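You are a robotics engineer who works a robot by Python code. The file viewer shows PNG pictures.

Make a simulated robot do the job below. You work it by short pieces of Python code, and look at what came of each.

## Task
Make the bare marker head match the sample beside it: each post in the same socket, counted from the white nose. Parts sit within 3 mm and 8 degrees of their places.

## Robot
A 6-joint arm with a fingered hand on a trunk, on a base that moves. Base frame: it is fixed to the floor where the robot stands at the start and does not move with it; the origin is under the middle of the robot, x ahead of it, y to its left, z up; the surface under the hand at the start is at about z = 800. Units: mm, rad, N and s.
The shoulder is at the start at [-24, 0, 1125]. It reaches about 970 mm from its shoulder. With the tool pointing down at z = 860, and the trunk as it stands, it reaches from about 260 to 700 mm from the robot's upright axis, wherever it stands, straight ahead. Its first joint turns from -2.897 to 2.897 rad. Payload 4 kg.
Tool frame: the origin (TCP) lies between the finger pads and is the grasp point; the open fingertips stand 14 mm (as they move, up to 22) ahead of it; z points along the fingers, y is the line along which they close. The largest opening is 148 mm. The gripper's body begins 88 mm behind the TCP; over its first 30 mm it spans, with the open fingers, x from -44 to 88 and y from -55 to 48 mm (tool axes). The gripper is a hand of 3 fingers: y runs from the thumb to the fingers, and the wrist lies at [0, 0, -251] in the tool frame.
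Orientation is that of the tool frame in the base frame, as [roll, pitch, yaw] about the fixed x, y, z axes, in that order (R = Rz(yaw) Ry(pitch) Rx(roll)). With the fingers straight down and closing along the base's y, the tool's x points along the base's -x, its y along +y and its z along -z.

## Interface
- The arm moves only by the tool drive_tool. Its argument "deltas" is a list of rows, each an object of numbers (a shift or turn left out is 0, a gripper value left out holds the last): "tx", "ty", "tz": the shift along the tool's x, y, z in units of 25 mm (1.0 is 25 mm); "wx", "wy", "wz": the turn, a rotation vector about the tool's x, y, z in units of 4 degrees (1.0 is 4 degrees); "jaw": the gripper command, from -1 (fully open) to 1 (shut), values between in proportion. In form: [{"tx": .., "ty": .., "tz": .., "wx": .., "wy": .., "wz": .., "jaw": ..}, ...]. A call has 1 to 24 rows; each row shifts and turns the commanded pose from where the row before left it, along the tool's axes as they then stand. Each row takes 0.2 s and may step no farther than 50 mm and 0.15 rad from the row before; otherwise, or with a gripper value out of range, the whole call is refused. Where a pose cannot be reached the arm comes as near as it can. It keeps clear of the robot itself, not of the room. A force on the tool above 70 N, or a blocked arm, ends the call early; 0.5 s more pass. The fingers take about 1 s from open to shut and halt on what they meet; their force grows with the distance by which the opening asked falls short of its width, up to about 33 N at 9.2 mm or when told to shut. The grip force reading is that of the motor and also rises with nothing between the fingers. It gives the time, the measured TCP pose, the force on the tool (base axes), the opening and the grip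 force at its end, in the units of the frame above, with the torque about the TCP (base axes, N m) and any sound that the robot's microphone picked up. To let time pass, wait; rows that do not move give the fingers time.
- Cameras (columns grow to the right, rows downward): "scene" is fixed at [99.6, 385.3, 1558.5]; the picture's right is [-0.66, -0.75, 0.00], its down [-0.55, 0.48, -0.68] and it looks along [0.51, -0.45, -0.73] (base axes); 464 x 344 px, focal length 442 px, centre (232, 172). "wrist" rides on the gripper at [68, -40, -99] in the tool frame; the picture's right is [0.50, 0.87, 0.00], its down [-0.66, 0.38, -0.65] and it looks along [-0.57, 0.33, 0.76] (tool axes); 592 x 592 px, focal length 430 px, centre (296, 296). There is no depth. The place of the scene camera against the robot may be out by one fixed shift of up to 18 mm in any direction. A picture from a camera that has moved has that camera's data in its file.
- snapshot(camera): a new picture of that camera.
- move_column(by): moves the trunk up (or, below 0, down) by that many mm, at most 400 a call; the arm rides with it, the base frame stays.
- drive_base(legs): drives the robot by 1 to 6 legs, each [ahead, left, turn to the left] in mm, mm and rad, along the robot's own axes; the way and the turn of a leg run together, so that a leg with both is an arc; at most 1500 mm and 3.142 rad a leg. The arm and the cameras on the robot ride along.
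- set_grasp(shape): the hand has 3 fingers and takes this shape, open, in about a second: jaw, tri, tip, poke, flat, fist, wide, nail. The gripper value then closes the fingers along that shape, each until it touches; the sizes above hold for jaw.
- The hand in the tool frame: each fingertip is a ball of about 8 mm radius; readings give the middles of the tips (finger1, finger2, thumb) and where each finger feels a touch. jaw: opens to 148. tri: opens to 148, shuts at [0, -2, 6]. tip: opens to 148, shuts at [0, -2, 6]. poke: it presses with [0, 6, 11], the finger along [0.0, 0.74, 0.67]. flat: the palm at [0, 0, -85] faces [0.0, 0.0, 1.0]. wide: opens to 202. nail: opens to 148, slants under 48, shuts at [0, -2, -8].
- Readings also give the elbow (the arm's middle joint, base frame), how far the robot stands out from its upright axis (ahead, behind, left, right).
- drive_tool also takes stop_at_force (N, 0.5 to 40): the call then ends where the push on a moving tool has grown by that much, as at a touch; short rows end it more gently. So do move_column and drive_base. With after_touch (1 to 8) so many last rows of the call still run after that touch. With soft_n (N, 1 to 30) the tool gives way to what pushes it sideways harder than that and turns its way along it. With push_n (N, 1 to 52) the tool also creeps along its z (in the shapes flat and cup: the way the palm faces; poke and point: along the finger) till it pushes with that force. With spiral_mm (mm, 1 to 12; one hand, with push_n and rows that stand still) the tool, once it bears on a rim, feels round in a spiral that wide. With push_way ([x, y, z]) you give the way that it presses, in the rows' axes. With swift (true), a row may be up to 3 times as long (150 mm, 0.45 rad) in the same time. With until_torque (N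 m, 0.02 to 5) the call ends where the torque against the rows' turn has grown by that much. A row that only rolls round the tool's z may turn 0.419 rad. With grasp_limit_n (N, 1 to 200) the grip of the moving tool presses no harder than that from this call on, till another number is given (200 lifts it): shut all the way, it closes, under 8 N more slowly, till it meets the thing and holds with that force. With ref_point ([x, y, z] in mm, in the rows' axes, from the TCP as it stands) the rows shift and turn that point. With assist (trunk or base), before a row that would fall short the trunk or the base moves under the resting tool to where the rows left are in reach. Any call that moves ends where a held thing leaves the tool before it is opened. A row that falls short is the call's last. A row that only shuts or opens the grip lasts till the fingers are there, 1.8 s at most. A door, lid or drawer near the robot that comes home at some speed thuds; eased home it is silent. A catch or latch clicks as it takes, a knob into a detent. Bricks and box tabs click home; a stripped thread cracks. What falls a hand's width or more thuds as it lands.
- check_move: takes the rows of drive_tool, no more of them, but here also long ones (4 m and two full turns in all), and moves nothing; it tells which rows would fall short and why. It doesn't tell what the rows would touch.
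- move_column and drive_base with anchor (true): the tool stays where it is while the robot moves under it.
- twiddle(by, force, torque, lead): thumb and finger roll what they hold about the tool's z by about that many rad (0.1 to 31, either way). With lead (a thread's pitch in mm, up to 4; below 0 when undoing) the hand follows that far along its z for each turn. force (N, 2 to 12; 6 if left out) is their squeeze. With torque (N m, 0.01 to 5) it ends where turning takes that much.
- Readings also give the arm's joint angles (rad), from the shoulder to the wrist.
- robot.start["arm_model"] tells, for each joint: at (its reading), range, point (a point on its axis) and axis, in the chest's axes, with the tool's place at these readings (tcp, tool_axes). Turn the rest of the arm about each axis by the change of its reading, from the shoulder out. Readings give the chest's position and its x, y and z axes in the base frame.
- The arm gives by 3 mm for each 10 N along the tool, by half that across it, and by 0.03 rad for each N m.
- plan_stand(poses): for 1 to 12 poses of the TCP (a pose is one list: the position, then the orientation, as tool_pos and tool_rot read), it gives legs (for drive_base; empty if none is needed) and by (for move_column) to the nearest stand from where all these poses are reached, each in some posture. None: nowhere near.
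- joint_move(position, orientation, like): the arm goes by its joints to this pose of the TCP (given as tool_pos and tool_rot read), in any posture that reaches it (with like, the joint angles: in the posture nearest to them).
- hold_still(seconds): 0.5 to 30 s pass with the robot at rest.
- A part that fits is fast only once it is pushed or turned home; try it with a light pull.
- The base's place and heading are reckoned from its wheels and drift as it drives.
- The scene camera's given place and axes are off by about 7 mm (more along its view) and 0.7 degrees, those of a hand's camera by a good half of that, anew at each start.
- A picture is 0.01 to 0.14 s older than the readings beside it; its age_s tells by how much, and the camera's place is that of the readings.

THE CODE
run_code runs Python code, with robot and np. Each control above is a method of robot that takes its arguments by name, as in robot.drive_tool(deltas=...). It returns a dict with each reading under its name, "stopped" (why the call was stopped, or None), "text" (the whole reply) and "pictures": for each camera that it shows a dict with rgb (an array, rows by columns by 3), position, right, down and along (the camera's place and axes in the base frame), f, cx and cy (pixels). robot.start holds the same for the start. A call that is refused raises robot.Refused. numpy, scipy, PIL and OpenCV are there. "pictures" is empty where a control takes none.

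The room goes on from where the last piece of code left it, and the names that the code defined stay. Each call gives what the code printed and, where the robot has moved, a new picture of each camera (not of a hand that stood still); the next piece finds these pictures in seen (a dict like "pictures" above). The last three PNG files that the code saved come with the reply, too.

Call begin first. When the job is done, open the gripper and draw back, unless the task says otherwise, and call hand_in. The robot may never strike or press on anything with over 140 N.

Request:
begin()

```text
The code runs in /workdir/runs/start0.
clock: 0.0
tool_pos: [340.4, 60.9, 1093.7]
tool_rot: [-3.141, 0.001, -3.14]
wrist_force: [0.3, -1.5, -0.8]
wrist_torque: [-0.01, 0.01, 0.01]
grip_width: 147.8
grip_force: 0.1
shape: jaw
fingertips: [[71.2, 40.9, 6.4], [-70.8, 40.1, 6.4], [0.1, -82.1, 5.5]]
joint angles: [-0.178, -0.079, 0.0, 2.086, -0.028, 1.004, -1.381]
elbow: [32.8, 0.7, 1498.0]
trunk travel left (down, up): [-275.0, 42.0]
robot x, y, heading: [0.2, -1.0, -0.002]
stands out: [423.0, 278.0, 346.0, 260.0]
chest position: [-54.3, -0.8, 1130.0]
chest axes: [[0.9912, 0.0, -0.1322], [0.0, 1.0, 0.0], [0.1322, 0.0, 0.9912]]
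at 0 s; pictures: scene, wrist
```

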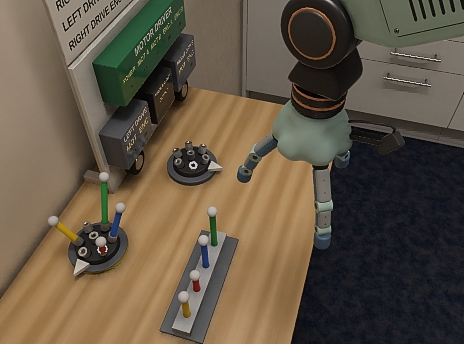

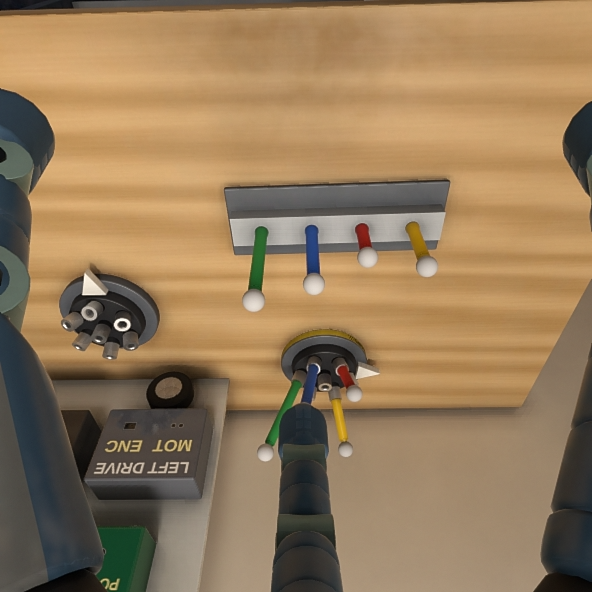

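```python
import numpy as np, cv2
from PIL import Image
s=robot.start
print(s.keys())
for k,v in s.items():
    if k not in('pictures','text'): print(k,v)
for c,p in s['pictures'].items():
    print(c,{k:v for k,v in p.items() if k!='rgb'})
def crop(p,box,name,sc=4):
    im=Image.fromarray(p['rgb']).crop(box)
    im=im.resize((im.width*sc,im.height*sc),Image.LANCZOS); im.save(name)
crop(s['pictures']['scene'],(20,120,280,344),'a.png',4)
crop(s['pictures']['wrist'],(40,160,460,480),'b.png',3)
```

```text
dict_keys(['stopped', 'text', 'clock', 'tool_pos', 'tool_rot', 'wrist_force', 'wrist_torque', 'grip_width', 'grip_force', 'shape', 'fingertips', 'joint angles', 'elbow', 'trunk travel left (down, up)', 'robot x, y, heading', 'stands out', 'chest position', 'chest axes', 'pictures', 'arm_model'])
stopped None
clock 0.0
tool_pos [340.4, 60.9, 1093.7]
tool_rot [-3.141, 0.001, -3.14]
wrist_force [0.3, -1.5, -0.8]
wrist_torque [-0.01, 0.01, 0.01]
grip_width 147.8
grip_force 0.1
shape jaw
fingertips [[71.2, 40.9, 6.4], [-70.8, 40.1, 6.4], [0.1, -82.1, 5.5]]
joint angles [-0.178, -0.079, 0.0, 2.086, -0.028, 1.004, -1.381]
elbow [32.8, 0.7, 1498.0]
trunk travel left (down, up) [-275.0, 42.0]
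robot x, y, heading [0.2, -1.0, -0.002]
stands out [423.0, 278.0, 346.0, 260.0]
chest position [-54.3, -0.8, 1130.0]
chest axes [[0.9912, 0.0, -0.1322], [0.0, 1.0, 0.0], [0.1322, 0.0, 0.9912]]
arm_model {'at': [-0.17767, -0.07802, 0.0, 2.08514, -0.02775, 1.00391, -1.37968], 'range': [[-2.86234, 2.86234], [-1.46608, 2.05949], [0.0, 0.0], [0.03491, 2.56563], [-2.86234, 2.86234], [-2.00713, 2.00713], [-3.00197, 3.00197]], 'point': [[30.0, 0.0, -167.5], [30.0, 0.0, 0.0], [21.4, -1.5, 112.0], [38.6, 1.5, 376.2], [153.1, 22.1, 363.9], [362.7, 59.8, 264.6], [372.0, 59.7, 195.2]], 'axis': [[0.0, 0.0, -1.0], [-0.1768, 0.9843, 0.0], [0.0, 0.0, 0.0], [-0.1768, 0.9843, 0.0], [0.892, 0.1602, -0.4227], [-0.1883, 0.9818, -0.0252], [0.1323, -0.0001, -0.9912]], 'slides': [False, False, False, False, False, False, False], 'tcp': [395.9, 59.7, 16.1], 'tool_axes': [[-0.9912, 0.0, -0.1323], [0.0, 1.0, -0.0001], [0.1323, -0.0001, -0.9912]]}
scene {'position': array([  99.6,  385.3, 1558.5]), 'right': array([-0.6587, -0.7524,  0.    ]), 'down': array([-0.5499,  0.4814, -0.6825]), 'along': array([ 0.5135, -0.4496, -0.7309]), 'f': 442.4, 'cx': 232.0, 'cy': 172.0, 'age_s': 0.046}
wrist {'position': array([ 270.9,   19.2, 1191.2]), 'right': array([-0.5006,  0.8657, -0.0012]), 'down': array([0.6544, 0.3794, 0.654 ]), 'along': array([ 0.5667,  0.3267, -0.7564]), 'f': 429.5, 'cx': 296.0, 'cy': 296.0, 'age_s': 0.052}
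at 0 s; pictures: a.png, b.png
```

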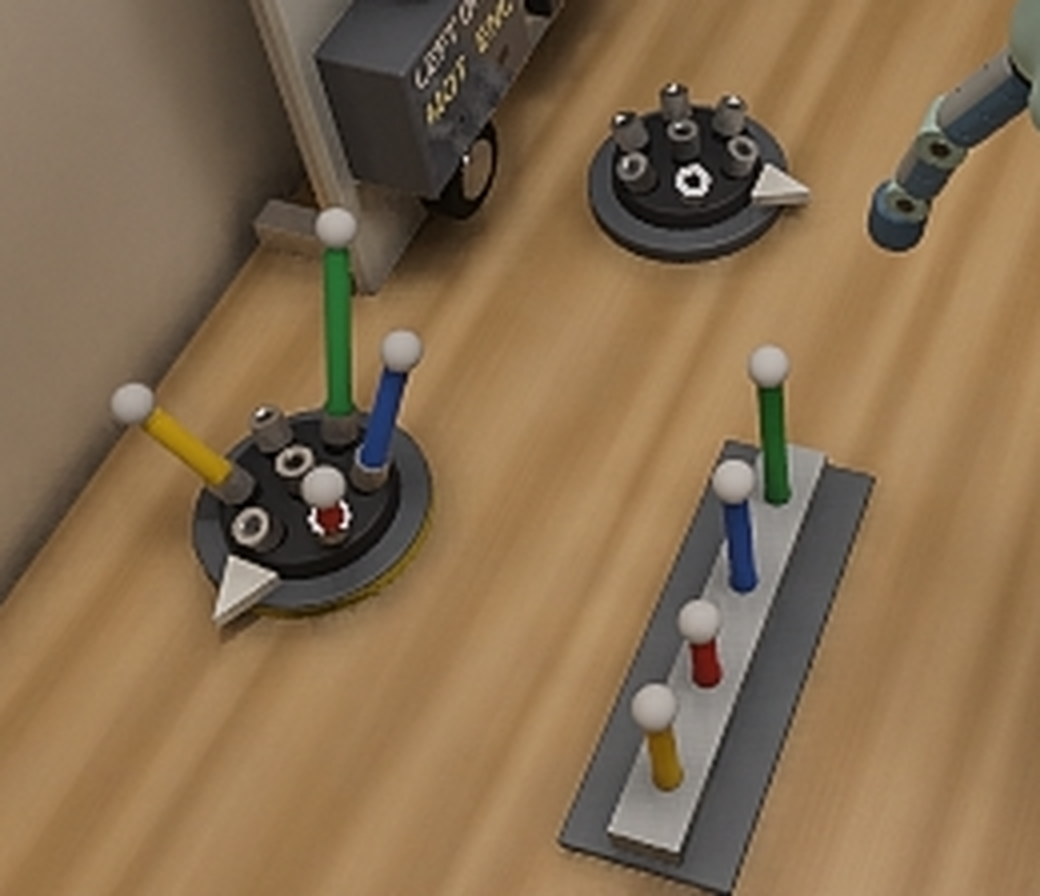

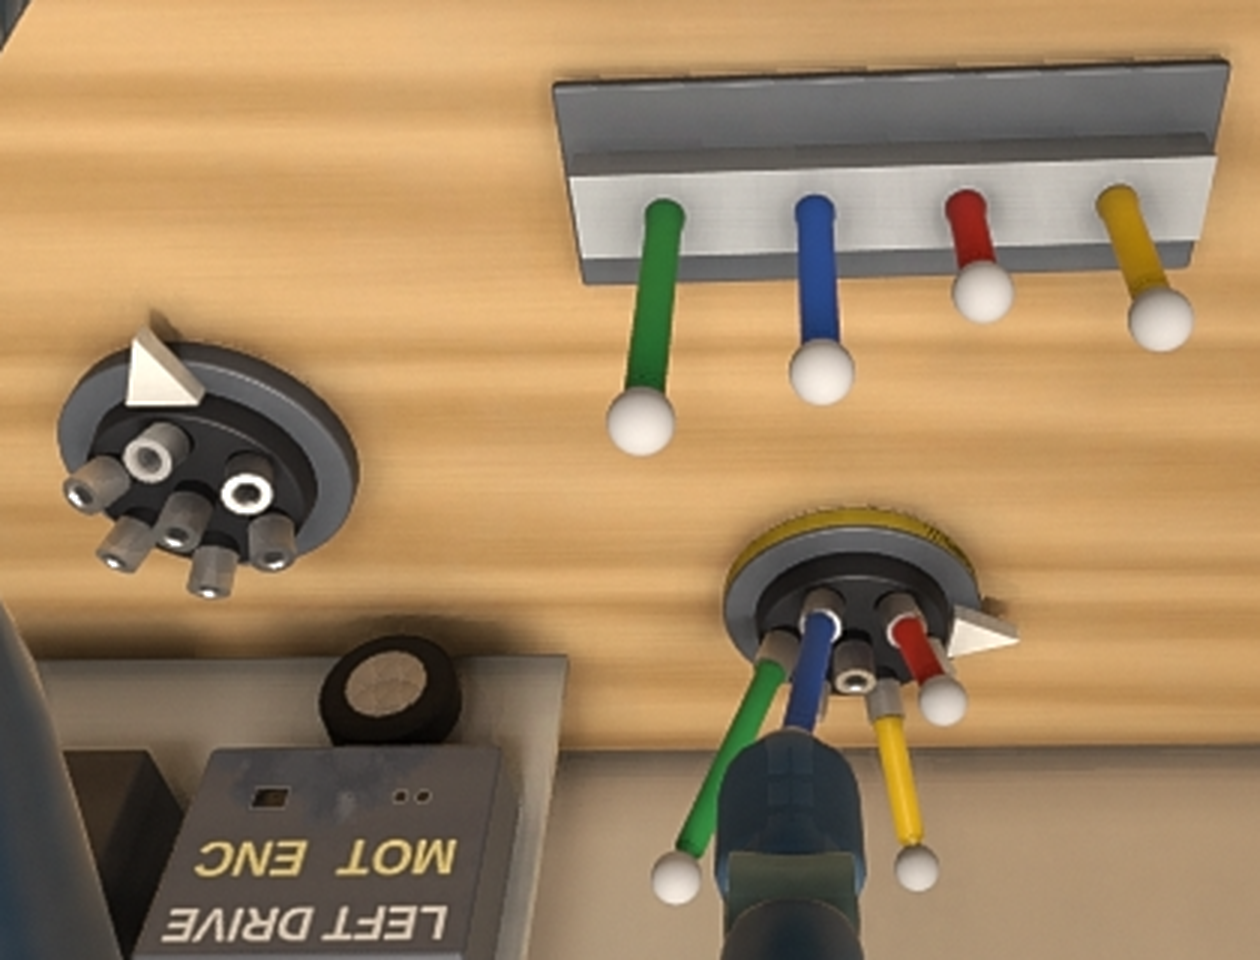

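```python
from scipy.spatial.transform import Rotation as Rot
np.set_printoptions(precision=2,suppress=True,linewidth=160)
def ray(p,u,v):
    d=np.array(p['along'])+np.array(p['right'])*(u-p['cx'])/p['f']+np.array(p['down'])*(v-p['cy'])/p['f']
    return np.array(p['position'],float),d/np.linalg.norm(d)
def onz(p,u,v,z):
    o,d=ray(p,u,v); return o+d*(z-o[2])/d[2]
def proj(p,X):
    X=np.asarray(X,float)-p['position']
    z=X@p['along']
    return np.stack([p['cx']+p['f']*(X@p['right'])/z,p['cy']+p['f']*(X@p['down'])/z],-1)
def tri(obs):
    A=np.zeros((3,3));b=np.zeros(3);rs=[]
    for p,u,v in obs:
        o,d=ray(p,u,v);M=np.eye(3)-np.outer(d,d);A+=M;b+=M@o;rs.append((M,o))
    X=np.linalg.solve(A,b)
    return X,np.array([np.linalg.norm(M@(X-o)) for M,o in rs])
S0=s['pictures']['scene'];W0=s['pictures']['wrist']
def sa(x,y):return (S0,20+x/4,120+y/4)
def wb(x,y):return (W0,40+x/3,160+y/3)
pts={'g':((768,366),(641,421)),'b':((733,481),(822,372)),'r':((698,621),(983,291)),'y':((654,706),(1161,319)),
'gbase':((777,497),(665,213)),'ybase':((668,780),(1117,200)),
'Sg':((336,227),(676,877)),'Sy':((132,403),(917,867)),'Sr':((323,486),(943,701)),'Snose':((215,622),(1018,638)),
'Bnose':((808,195),(140,328)),'Bwhite':((692,180),(246,493)),'Bc':((682,131),(175,538))}
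for k,(a,b) in pts.items(): print(k,*tri([sa(*a),wb(*b)]))
for uv in [(0,14),(592,2),(230,410),(523,406)]: print(onz(W0,*uv,800))
```

```text
g [477.67  99.04 946.99] [3.1 3.1]
b [453.15 139.53 927.21] [2.1 2.1]
r [428.72 180.38 890.65] [1.55 1.55]
y [403.83 221.28 904.57] [1.01 1.01]
gbase [475.98  99.15 849.76] [2.07 2.07]
ybase [402.73 221.59 842.16] [0.08 0.08]
Sg [662.89 203.38 955.47] [5.54 5.54]
Sy [665.04 313.9  918.34] [4.62 4.62]
Sr [579.82 269.19 906.03] [3.65 3.65]
Snose [598.71 331.   837.42] [2.73 2.73]
Bnose [610.93 -35.02 849.65] [7.48 7.48]
Bwhite [645.81  17.11 870.76] [6.8 6.8]
Bc [676.04   0.88 874.99] [6.56 6.56]
[ 430.04 -152.15  800.  ]
[197.44 234.66 800.  ]
[819.68 216.85 800.  ]
[582.59 604.08 800.  ]
at 0 s; pictures: none, as the robot has not moved
```

```python
n_=np.array([0.857,0.515,0]);e_=np.array([-0.515,0.857,0])
def tb(X):return np.array([X@n_,X@e_,X[2]])
for uv in [(228,380),(50,380)]: print('board foot',onz(W0,*uv,800),tb(onz(W0,*uv,800)))
# LEFT DRIVE box corners, green box corner
for name,a,b in [('LD front-bottom-left',(125,169),(200,409)),('LD front top left',(121,140),(186,482)),('green bottom left',(121,106),(143,527)),('wheel',(139,162),(169,388))]:
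    X,r=tri([(S0,*a),(W0,*b)]);print(name,X,tb(X),r)
crop(S0,(40,0,240,200),'a.png',5)
last=s
def pose(r=None):
    r=r or last
    return np.array(r['tool_pos'],float),Rot.from_euler('xyz',r['tool_rot']).as_matrix()
def mkrows(p0,R0,p1,R1,step=30,astep=0.1,jaw=None,n=None):
    rv=Rot.from_matrix(R0.T@R1).as_rotvec()
    N=n or int(max(1,np.ceil(np.linalg.norm(p1-p0)/step),np.ceil(np.linalg.norm(rv)/astep)))
    rows=[];R=R0.copy();dp=(p1-p0)/N;dR=Rot.from_rotvec(rv/N).as_matrix()
    for i in range(N):
        t=R.T@dp/25;w=rv/N/np.radians(4)
        row=dict(tx=t[0],ty=t[1],tz=t[2],wx=w[0],wy=w[1],wz=w[2])
        row={k:float(v) for k,v in row.items()}
        if jaw is not None: row['jaw']=jaw
        rows.append(row);R=R@dR
    return rows
def show(r):
    print({k:r.get(k) for k in ['stopped','clock','tool_pos','tool_rot','wrist_force','wrist_torque','grip_width','grip_force']})
def drive(rows,**kw):
    global last
    last=robot.drive_tool(deltas=rows,**kw);return last
def goto(p1,R1=None,step=30,astep=0.1,quiet=False,**kw):
    p0,R0=pose();p1=np.array(p1,float)
    if R1 is None:R1=R0
    rows=mkrows(p0,R0,p1,R1,step,astep)
    for i in range(0,len(rows),24):
        r=drive(rows[i:i+24],**kw)
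        if r['stopped']: print('STOPPED',r['text']);break
    p,R=pose()
    if not quiet:
        show(r);print('  err',p-p1,np.degrees(Rot.from_matrix(R@R1.T).as_rotvec()))
    return r
def chk(p1,R1):
    p0,R0=pose()
    rows=mkrows(p0,R0,np.array(p1,float),R1,n=8)
    return robot.check_move(deltas=rows)['text']
RD=np.array([[-1,0,0],[0,1,0],[0,0,-1.]])
def Rz(a):return Rot.from_euler('z',a,degrees=True).as_matrix()
print(chk([560,-40,1000],RD))
```

```text
board foot [752.78 183.48 800.  ] [ 739.62 -230.44  800.  ]
board foot [882.44 -39.96 800.  ] [ 735.67 -488.7   800.  ]
LD front-bottom-left [716.91 138.86 889.9 ] [ 685.91 -250.2   889.9 ] [4.43 4.43]
LD front top left [703.61 137.27 983.64] [ 673.68 -244.72  983.64] [1.66 1.66]
green bottom left [ 735.81  109.5  1025.6 ] [ 686.98 -285.1  1025.6 ] [6.4 6.4]
wheel [733.6   97.8  866.04] [ 679.06 -293.99  866.04] [7.28 7.28]
every row is in reach
fingertips at the last pose, as now bent (base frame): [[488.0, 0.0, 993.0], [630.0, 0.0, 993.0], [559.0, -123.0, 993.0]]
at 0 s; pictures: scene, wrist, a.png
```

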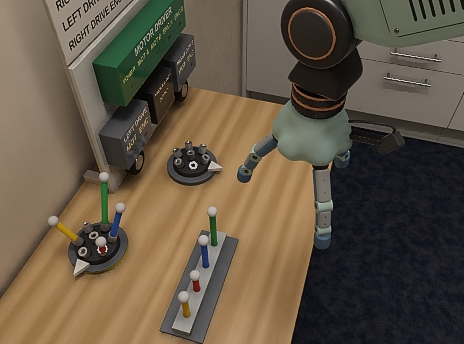

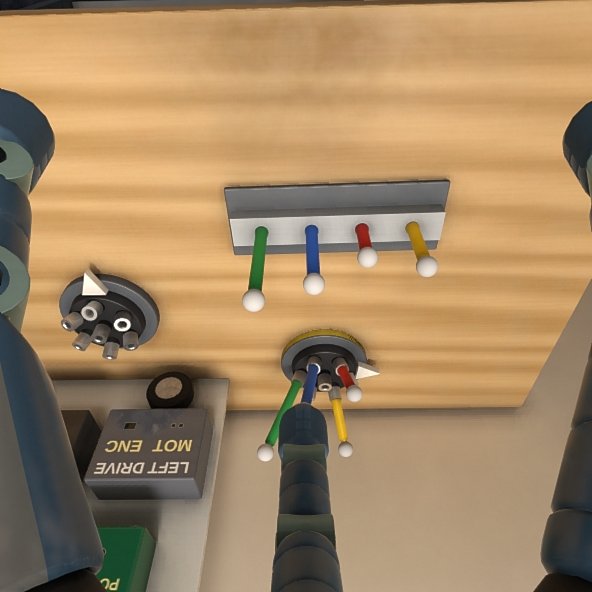

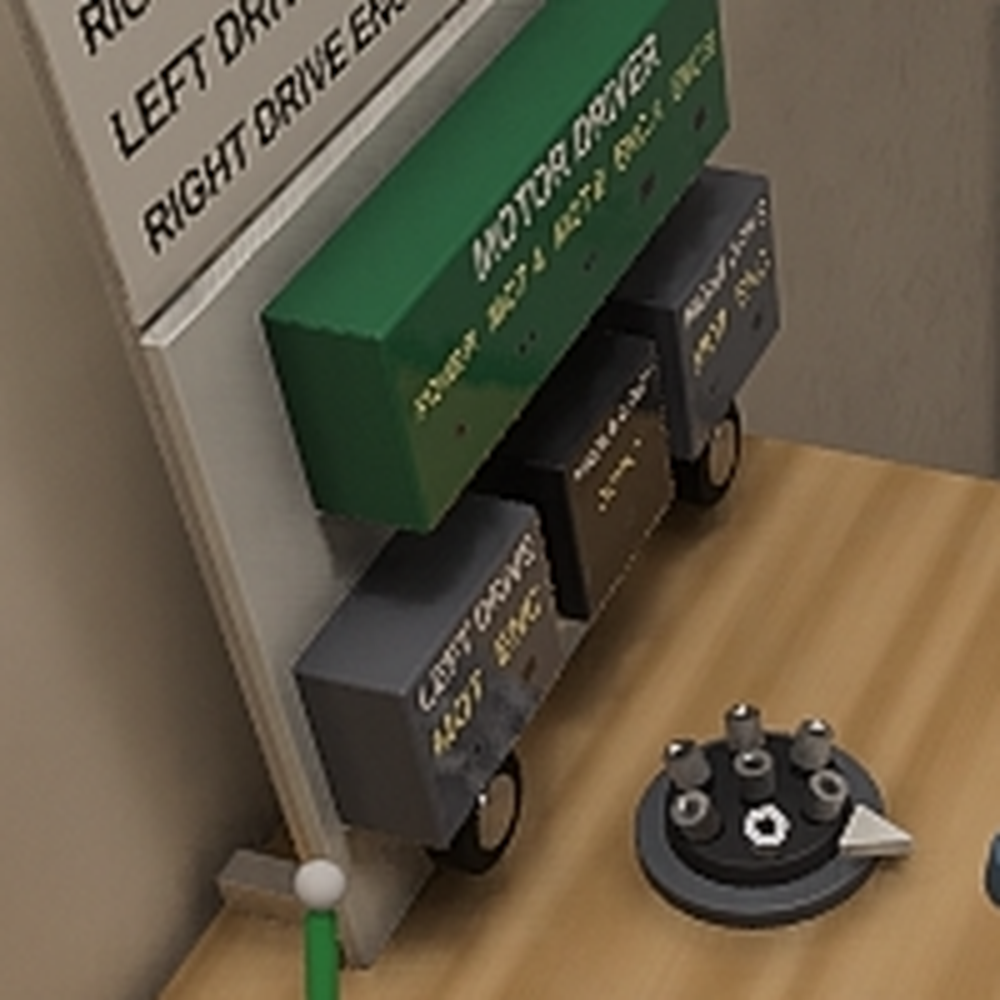

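```python
views={}
def snap(name,cam='wrist'):
    r=robot.snapshot(camera=cam);p=r['pictures'][cam]
    p=dict(p);p['tool']=pose();views[name]=p;return p
views['W0']=dict(W0);views['W0']['tool']=pose(s)
r=goto([560,-50,1010],RD)
print(r['text'])
p=snap('B1');print({k:v for k,v in p.items() if k!='rgb'})
```

```text
{'stopped': None, 'clock': 2.3, 'tool_pos': [560.3, -50.9, 1009.6], 'tool_rot': [3.14, -0.004, 3.141], 'wrist_force': [-0.7, -0.2, -0.5], 'wrist_torque': [0.01, 0.03, 0.01], 'grip_width': 147.8, 'grip_force': 0.1}
  err [ 0.3 -0.9 -0.4] [ 0.09  0.23 -0.03]
clock: 2.3
tool_pos: [560.3, -50.9, 1009.6]
tool_rot: [3.14, -0.004, 3.141]
wrist_force: [-0.7, -0.2, -0.5]
wrist_torque: [0.01, 0.03, 0.01]
grip_width: 147.8
grip_force: 0.1
shape: jaw
fingertips: [[71.2, 40.9, 6.4], [-70.8, 40.1, 6.4], [0.1, -82.1, 5.5]]
joint angles: [0.093, 0.552, 0.0, 1.386, 0.014, 1.075, -1.669]
elbow: [241.9, -21.8, 1392.4]
joints allow a turn about the tool's z of: [4.538, -1.222]
trunk travel left (down, up): [-275.0, 42.0]
robot x, y, heading: [0.2, -1.0, -0.002]
stands out: [643.0, 278.0, 346.0, 260.0]
chest position: [-54.2, -0.8, 1130.0]
chest axes: [[0.9912, 0.0, -0.1322], [0.0, 1.0, 0.0], [0.1322, 0.0, 0.9912]]
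{'position': array([ 491.5,  -91.6, 1109.1]), 'right': array([-0.5 ,  0.87,  0.  ]), 'down': array([0.66, 0.38, 0.65]), 'along': array([ 0.56,  0.33, -0.76]), 'f': 429.5, 'cx': 296.0, 'cy': 296.0, 'age_s': 0.047, 'tool': (array([ 560.3,  -50.9, 1009.6]), array([[-1.,  0., -0.],
       [ 0.,  1.,  0.],
       [ 0.,  0., -1.]]))}
at 2 s; pictures: scene, wrist
```

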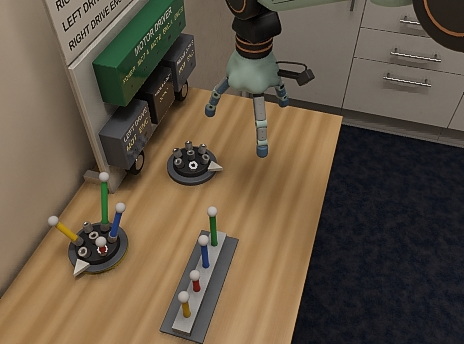

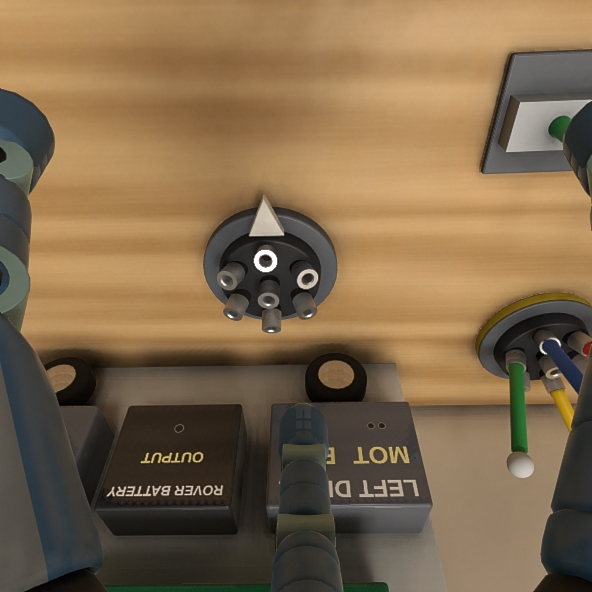

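```python
B1=views['B1']
crop(B1,(190,180,350,345),'a.png',6)
for k,a,b in [('s0',(149,455),(265.5,260.5)),('s5',(246,493),(307.5,278.5)),('c',(175,538),(268,300)),('s3',(118,563),(272,328)),('nose',(140,328),(264.5,196))]:
    X,r=tri([wb(*a),(B1,*b)]);print(k,X,tb(X),r)
for k,a,b in [('LDbl',(200,409),(409,402)),('LDtl',(186,482),(432,502)),('boardfoot',(228,380),(397,364)),('Sg',(265.3,452.3),(520.5,464.5))]:
    X,r=tri([(W0,*a),(B1,*b)]);print(k,X,tb(X),r)
```

```text
s0 [668.87 -15.72 842.41] [ 565.12 -357.94  842.41] [1.69 1.69]
s5 [666.34  20.3  845.48] [ 581.51 -325.77  845.48] [1.03 1.03]
c [698.69   2.89 849.75] [ 600.27 -357.35  849.75] [0.45 0.45]
s3 [673.27  -5.67 896.92] [ 574.07 -351.59  896.92] [8.16 8.16]
nose [634.58 -35.9  816.24] [ 525.35 -357.57  816.24] [1.22 1.22]
LDbl [700.32 137.03 897.68] [ 670.75 -243.23  897.68] [1.12 1.12]
LDtl [702.71 137.99 980.54] [ 673.28 -243.64  980.54] [1.77 1.77]
boardfoot [744.45 180.73 807.24] [ 731.06 -228.51  807.24] [0.41 0.41]
Sg [674.06 212.42 943.88] [ 687.07 -165.1   943.88] [1.11 1.11]
at 2 s; pictures: a.png
```

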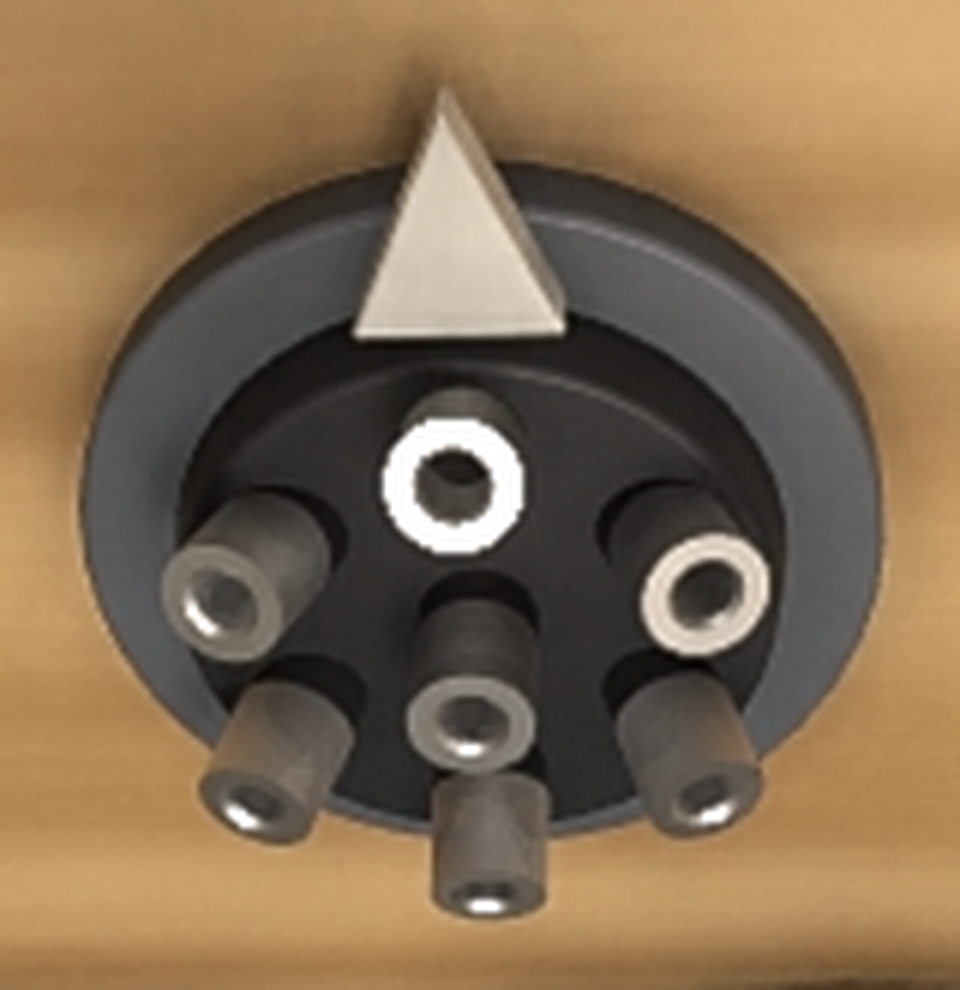

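```python
CAMP=np.array([68,-40,-99.]);CAMA=np.array([-0.567,0.327,0.756])
def handpts(p,R,tips=None):
    tips=tips if tips is not None else last['fingertips']
    P=[(np.array(t),10) for t in tips]
    for t in tips:
        t=np.array(t,float);k=np.array([t[0],t[1],0]);k=k/np.linalg.norm(k)*38+np.array([0,0,-85])
        P+=[((t+k)/2,22)]
    P+=[(np.array([0,0,-110.]),55),(CAMP+np.array([5,-3,-10]),28),(np.array([0,0,-170.]),45),(np.array([0,0,-251.]),65)]
    return [(p+R@q,r) for q,r in P]
def clear(p,R,tips=None):
    H=handpts(np.array(p,float),R,tips)
    return dict(board=round(min(670-(q@n_)-r for q,r in H if q@e_<-225+r+20 ) if any(q@e_<-225+r+20 for q,r in H) else 999),z=round(min(q[2]-r for q,r in H)))
def viewpose(T,az,t,dz=0):
    R=Rz(az-30)@RD
    cam=np.array(T)-R@CAMA*t
    p=cam-R@CAMP;p[2]+=dz
    return p,R
TB=np.array([698,3,845.])
for az,t in [(30,240),(70,260),(-15,260),(-40,280),(90,290)]:
    p,R=viewpose(TB,az,t);print(az,p,clear(p,R),chk(p,R).split('\n')[0])
```

```text
30 [629.92 -35.48 927.44] {'board': 57, 'z': 911} every row is in reach
70 [666.1  -82.54 942.56] {'board': 68, 'z': 926} every row is in reach
-15 [610.01  27.32 942.56] {'board': 67, 'z': 926} every row is in reach
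-40 [618.51  70.65 957.68] {'board': 39, 'z': 941} every row is in reach
90 [ 697.27 -107.93  965.24] {'board': 63, 'z': 949} would fall short: row 8 (row 8: the arm is stretched; short by 11.0 mm and 0.07 rad; no clear posture reaches the last pose from here; it does with the base 100.0 mm ahead and 0.0 to the left; it does with the tool turned by [-0.262, -0.454, 0.0] rad about the base axes; with assist the robot looks for a place from which the rows are in reach)
at 2 s; pictures: scene, wrist
```

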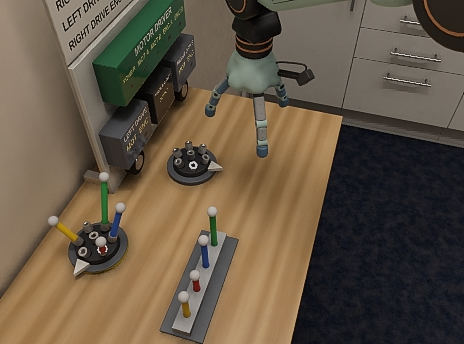

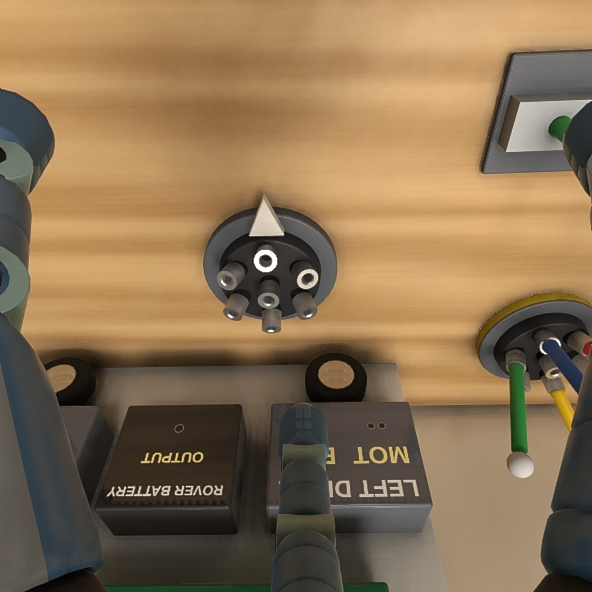

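```python
def cropat(p,X,half,name,sc=5):
    u,v=proj(p,X);u=int(round(u));v=int(round(v))
    box=(u-half,v-half,u+half,v+half);crop(p,box,name,sc);print(name,'box',box,'scale',sc)
for nm,az,t,f in [('B2',70,260,'a.png'),('B3',30,225,'b.png'),('B4',-15,250,'c.png')]:
    p,R=viewpose(TB,az,t);goto(p,R,step=20,astep=0.08)
    robot.hold_still(seconds=0.5)
    cropat(snap(nm),TB-[0,0,8],100,f)
```

```text
{'stopped': None, 'clock': 4.6, 'tool_pos': [664.8, -82.6, 942.9], 'tool_rot': [-3.14, -0.002, -2.442], 'wrist_force': [-0.1, -0.1, 1.1], 'wrist_torque': [0.02, -0.01, -0.03], 'grip_width': 147.8, 'grip_force': 0.1}
  err [-1.3  -0.06  0.34] [-0.14  0.03  0.08]
a.png box (194, 191, 394, 391) scale 5
{'stopped': None, 'clock': 7.2, 'tool_pos': [639.8, -29.1, 915.0], 'tool_rot': [-3.141, 0.006, 3.136], 'wrist_force': [-0.1, 0.1, 0.1], 'wrist_torque': [0.01, -0.04, -0.03], 'grip_width': 147.8, 'grip_force': 0.0}
  err [ 1.38  1.48 -1.1 ] [-0.03 -0.34 -0.32]
b.png box (196, 190, 396, 390) scale 5
{'stopped': None, 'clock': 10.1, 'tool_pos': [614.8, 24.3, 935.6], 'tool_rot': [3.138, -0.001, 2.364], 'wrist_force': [1.0, -0.9, -0.4], 'wrist_torque': [0.01, 0.03, -0.01], 'grip_width': 147.8, 'grip_force': 0.1}
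  err [-1.53 -1.33  0.6 ] [ 0.19 -0.1   0.45]
c.png box (197, 186, 397, 386) scale 5
at 11 s; pictures: scene, wrist, a.png, b.png, c.png
```

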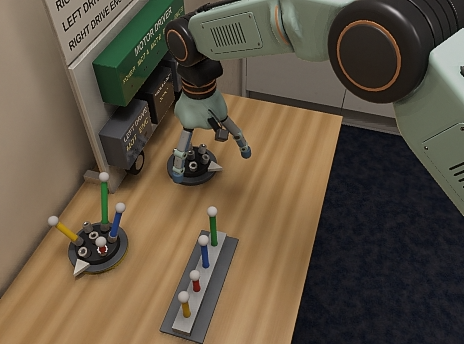

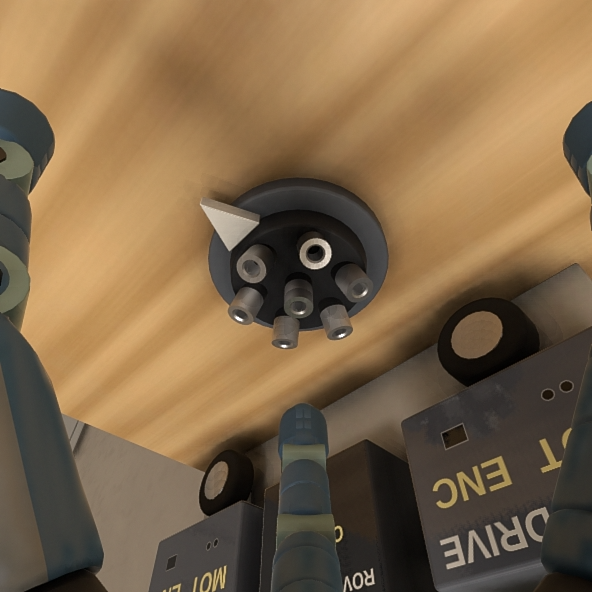

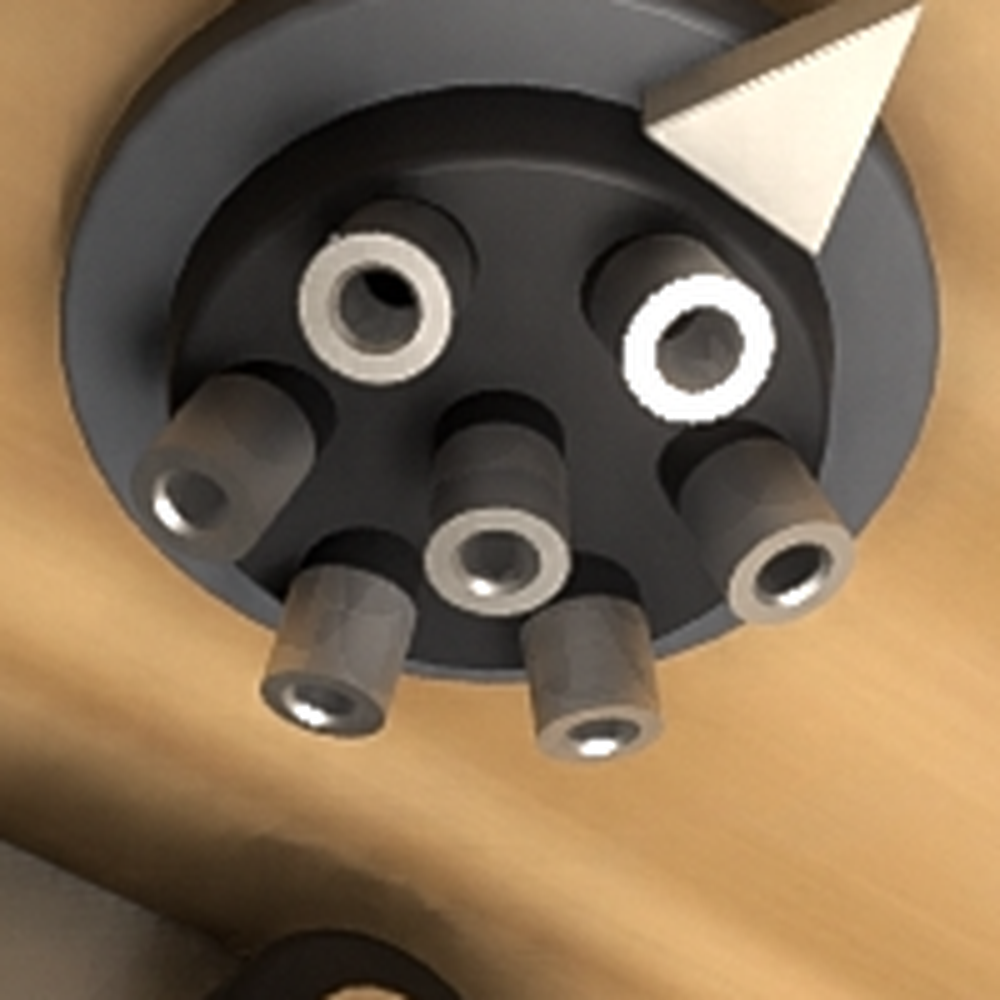

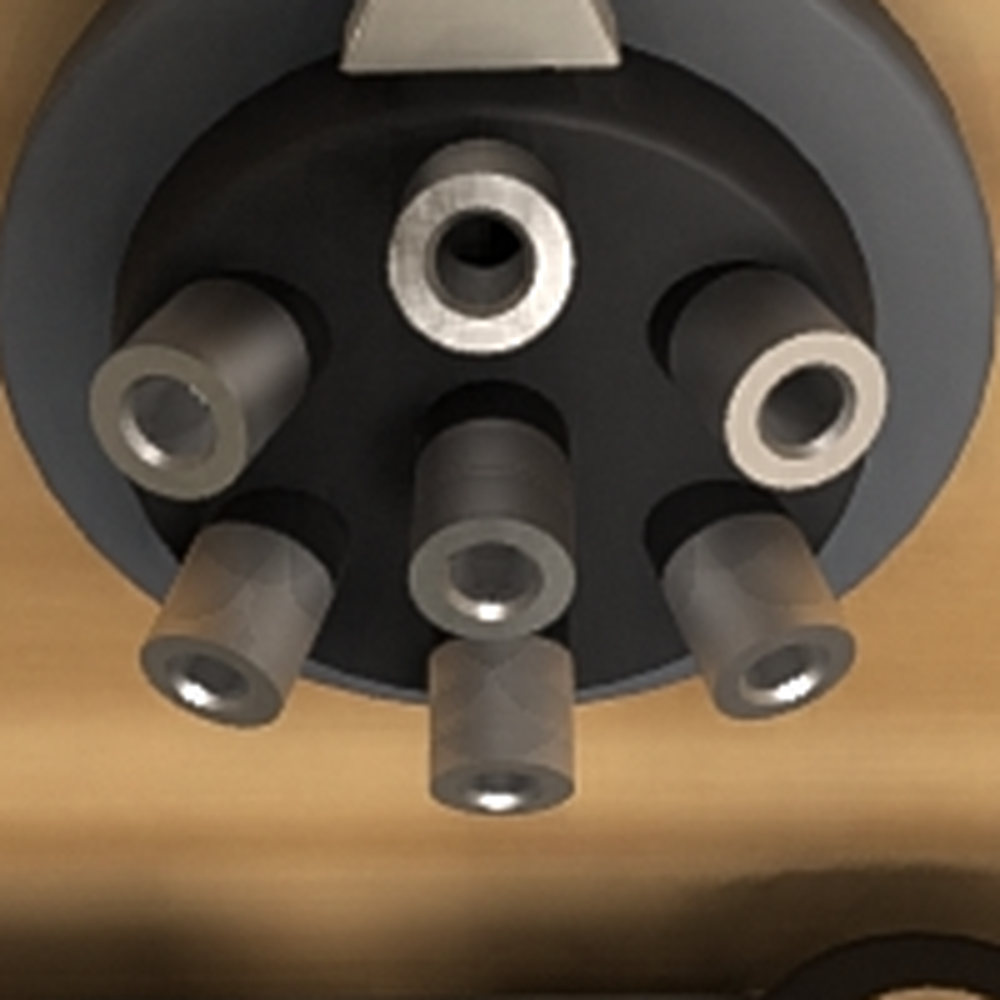

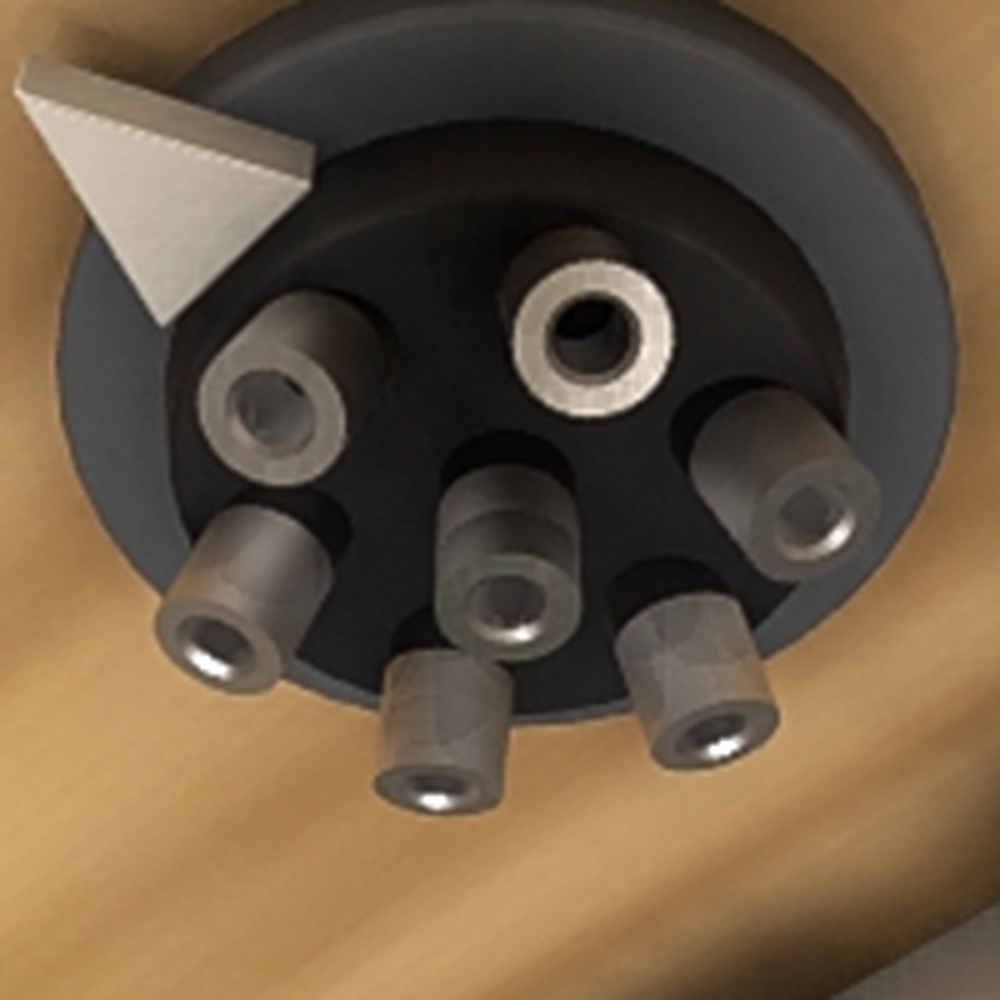

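```python
goto([590,20,1020],pose()[1],quiet=True)
TS=np.array([630,268,870.])
for nm,az,t,f in [('S1',-25,310,'a.png'),('S2',30,310,'b.png'),('S3',75,310,'c.png')]:
    p,R=viewpose(TS,az,t)
    # shift so that the head lies in the upper part of the picture
    p=p+np.array([np.cos(np.radians(az)),np.sin(np.radians(az)),0])*35
    print(p,clear(p,R),chk(p,R).split('\n')[0])
    goto(p,R,step=25,astep=0.1)
    robot.hold_still(seconds=0.5)
    cropat(snap(nm),TS,125,f,4)
```

```text
[ 549.64  306.29 1005.36] {'board': 999, 'z': 989} every row is in reach
{'stopped': None, 'clock': 14.6, 'tool_pos': [549.7, 305.3, 1001.8], 'tool_rot': [-3.135, 0.003, 2.176], 'wrist_force': [-0.1, 0.2, 0.0], 'wrist_torque': [-0.01, -0.02, -0.02], 'grip_width': 147.8, 'grip_force': 0.1}
  err [ 0.06 -0.99 -3.56] [-0.36  0.21 -0.32]
a.png box (174, 134, 424, 384) scale 4
[ 552.54  224.13 1005.36] {'board': 999, 'z': 989} every row is in reach
{'stopped': None, 'clock': 17.5, 'tool_pos': [554.8, 225.1, 1006.9], 'tool_rot': [3.136, -0.004, 3.138], 'wrist_force': [-0.5, -0.4, 0.4], 'wrist_torque': [0.0, 0.01, 0.03], 'grip_width': 147.8, 'grip_force': 0.1}
  err [2.26 0.97 1.54] [ 0.32  0.23 -0.21]
b.png box (171, 129, 421, 379) scale 4
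[ 606.25  182.21 1005.36] {'board': -8, 'z': 989} every row is in reach
{'stopped': None, 'clock': 19.9, 'tool_pos': [607.3, 182.5, 1006.6], 'tool_rot': [-3.141, -0.003, -2.354], 'wrist_force': [1.2, 0.6, 0.8], 'wrist_torque': [-0.02, 0.03, 0.01], 'grip_width': 147.8, 'grip_force': 0.1}
  err [1.05 0.29 1.24] [-0.15  0.1   0.13]
c.png box (171, 133, 421, 383) scale 4
at 20 s; pictures: scene, wrist, a.png, b.png, c.png
```

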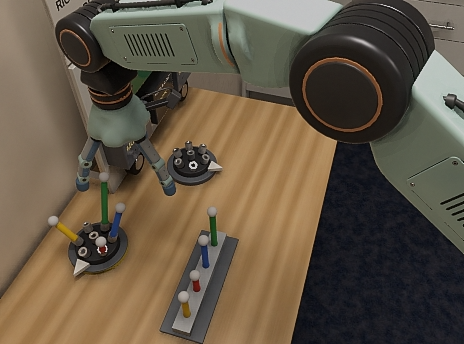

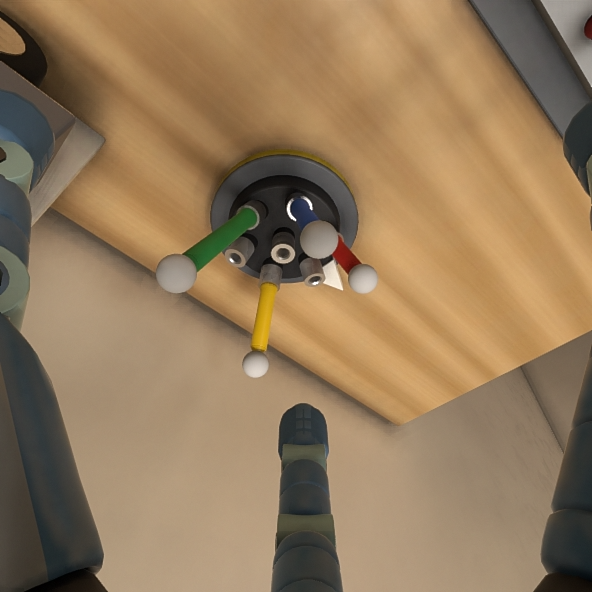

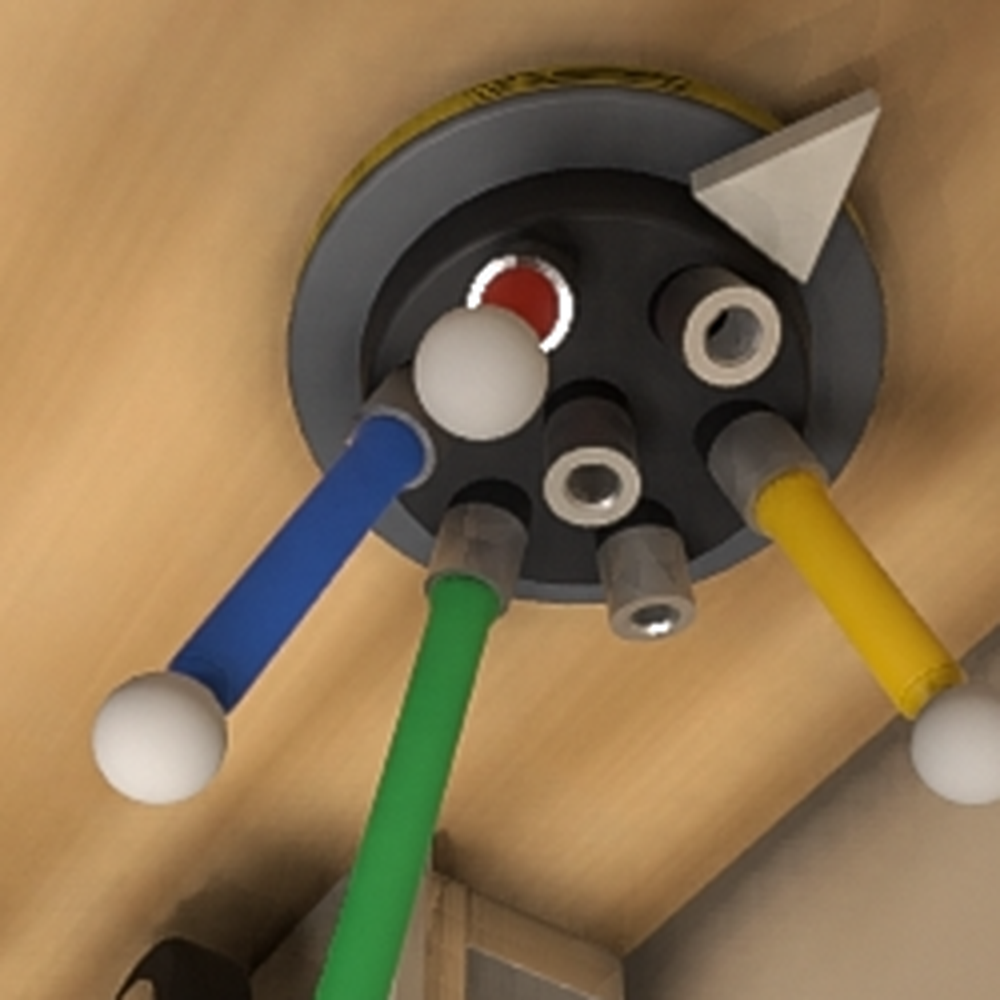

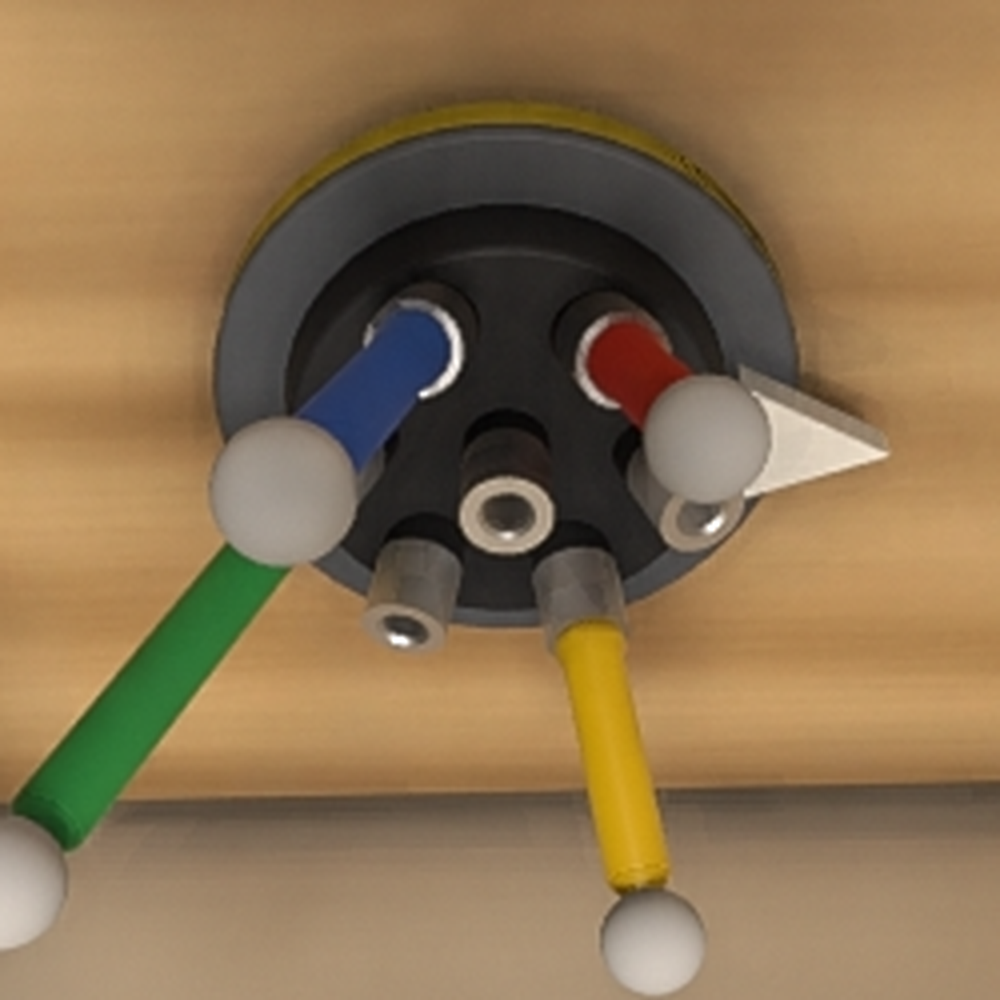

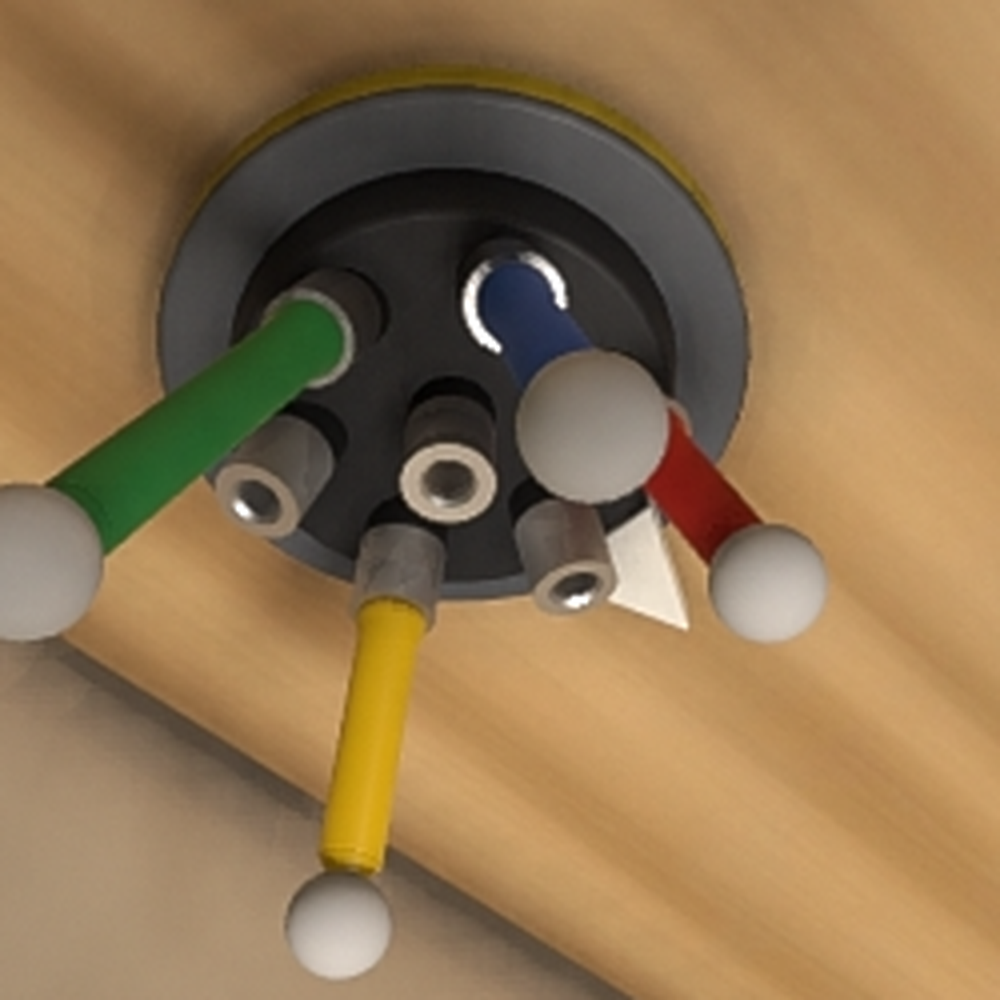

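```python
goto([520,160,1020],pose()[1],quiet=True)
TR=np.array([442,162,875.])
for nm,az,t,f in [('R1',70,300,'a.png'),('R2',30,290,'b.png'),('R3',-20,300,'c.png')]:
    p,R=viewpose(TR,az,t)
    p=p+np.array([np.cos(np.radians(az)),np.sin(np.radians(az)),0])*20
    c=clear(p,R);print(p,c)
    assert c['board']>15 and c['z']>965
    goto(p,R,step=25,astep=0.1)
    robot.hold_still(seconds=0.5)
    cropat(snap(nm),TR,200,f,3)
```

```text
[ 407.97   70.66 1002.8 ] {'board': 219, 'z': 986}
{'stopped': None, 'clock': 23.6, 'tool_pos': [410.5, 71.6, 1002.8], 'tool_rot': [3.141, -0.004, -2.438], 'wrist_force': [-0.9, 0.6, -0.2], 'wrist_torque': [-0.01, 0.05, 0.0], 'grip_width': 147.8, 'grip_force': 0.0}
  err [2.53 0.94 0.  ] [-0.12  0.2   0.31]
a.png box (95, 73, 495, 473) scale 3
[362.89 117.17 995.24] {'board': 999, 'z': 979}
{'stopped': None, 'clock': 26.3, 'tool_pos': [360.4, 116.4, 995.7], 'tool_rot': [3.14, 0.002, 3.138], 'wrist_force': [0.3, -0.3, 0.0], 'wrist_torque': [0.0, 0.0, 0.0], 'grip_width': 147.8, 'grip_force': 0.0}
  err [-2.49 -0.77  0.46] [ 0.09 -0.11 -0.21]
b.png box (96, 76, 496, 476) scale 3
[ 350.66  196.03 1002.8 ] {'board': 999, 'z': 986}
{'stopped': None, 'clock': 29.2, 'tool_pos': [349.1, 197.1, 1002.8], 'tool_rot': [-3.139, -0.002, 2.271], 'wrist_force': [0.4, 0.3, 0.6], 'wrist_torque': [0.04, 0.0, -0.03], 'grip_width': 147.8, 'grip_force': 0.1}
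  err [-1.56  1.07  0.  ] [-0.01  0.19  0.12]
c.png box (97, 76, 497, 476) scale 3
at 30 s; pictures: scene, wrist, a.png, b.png, c.png
```

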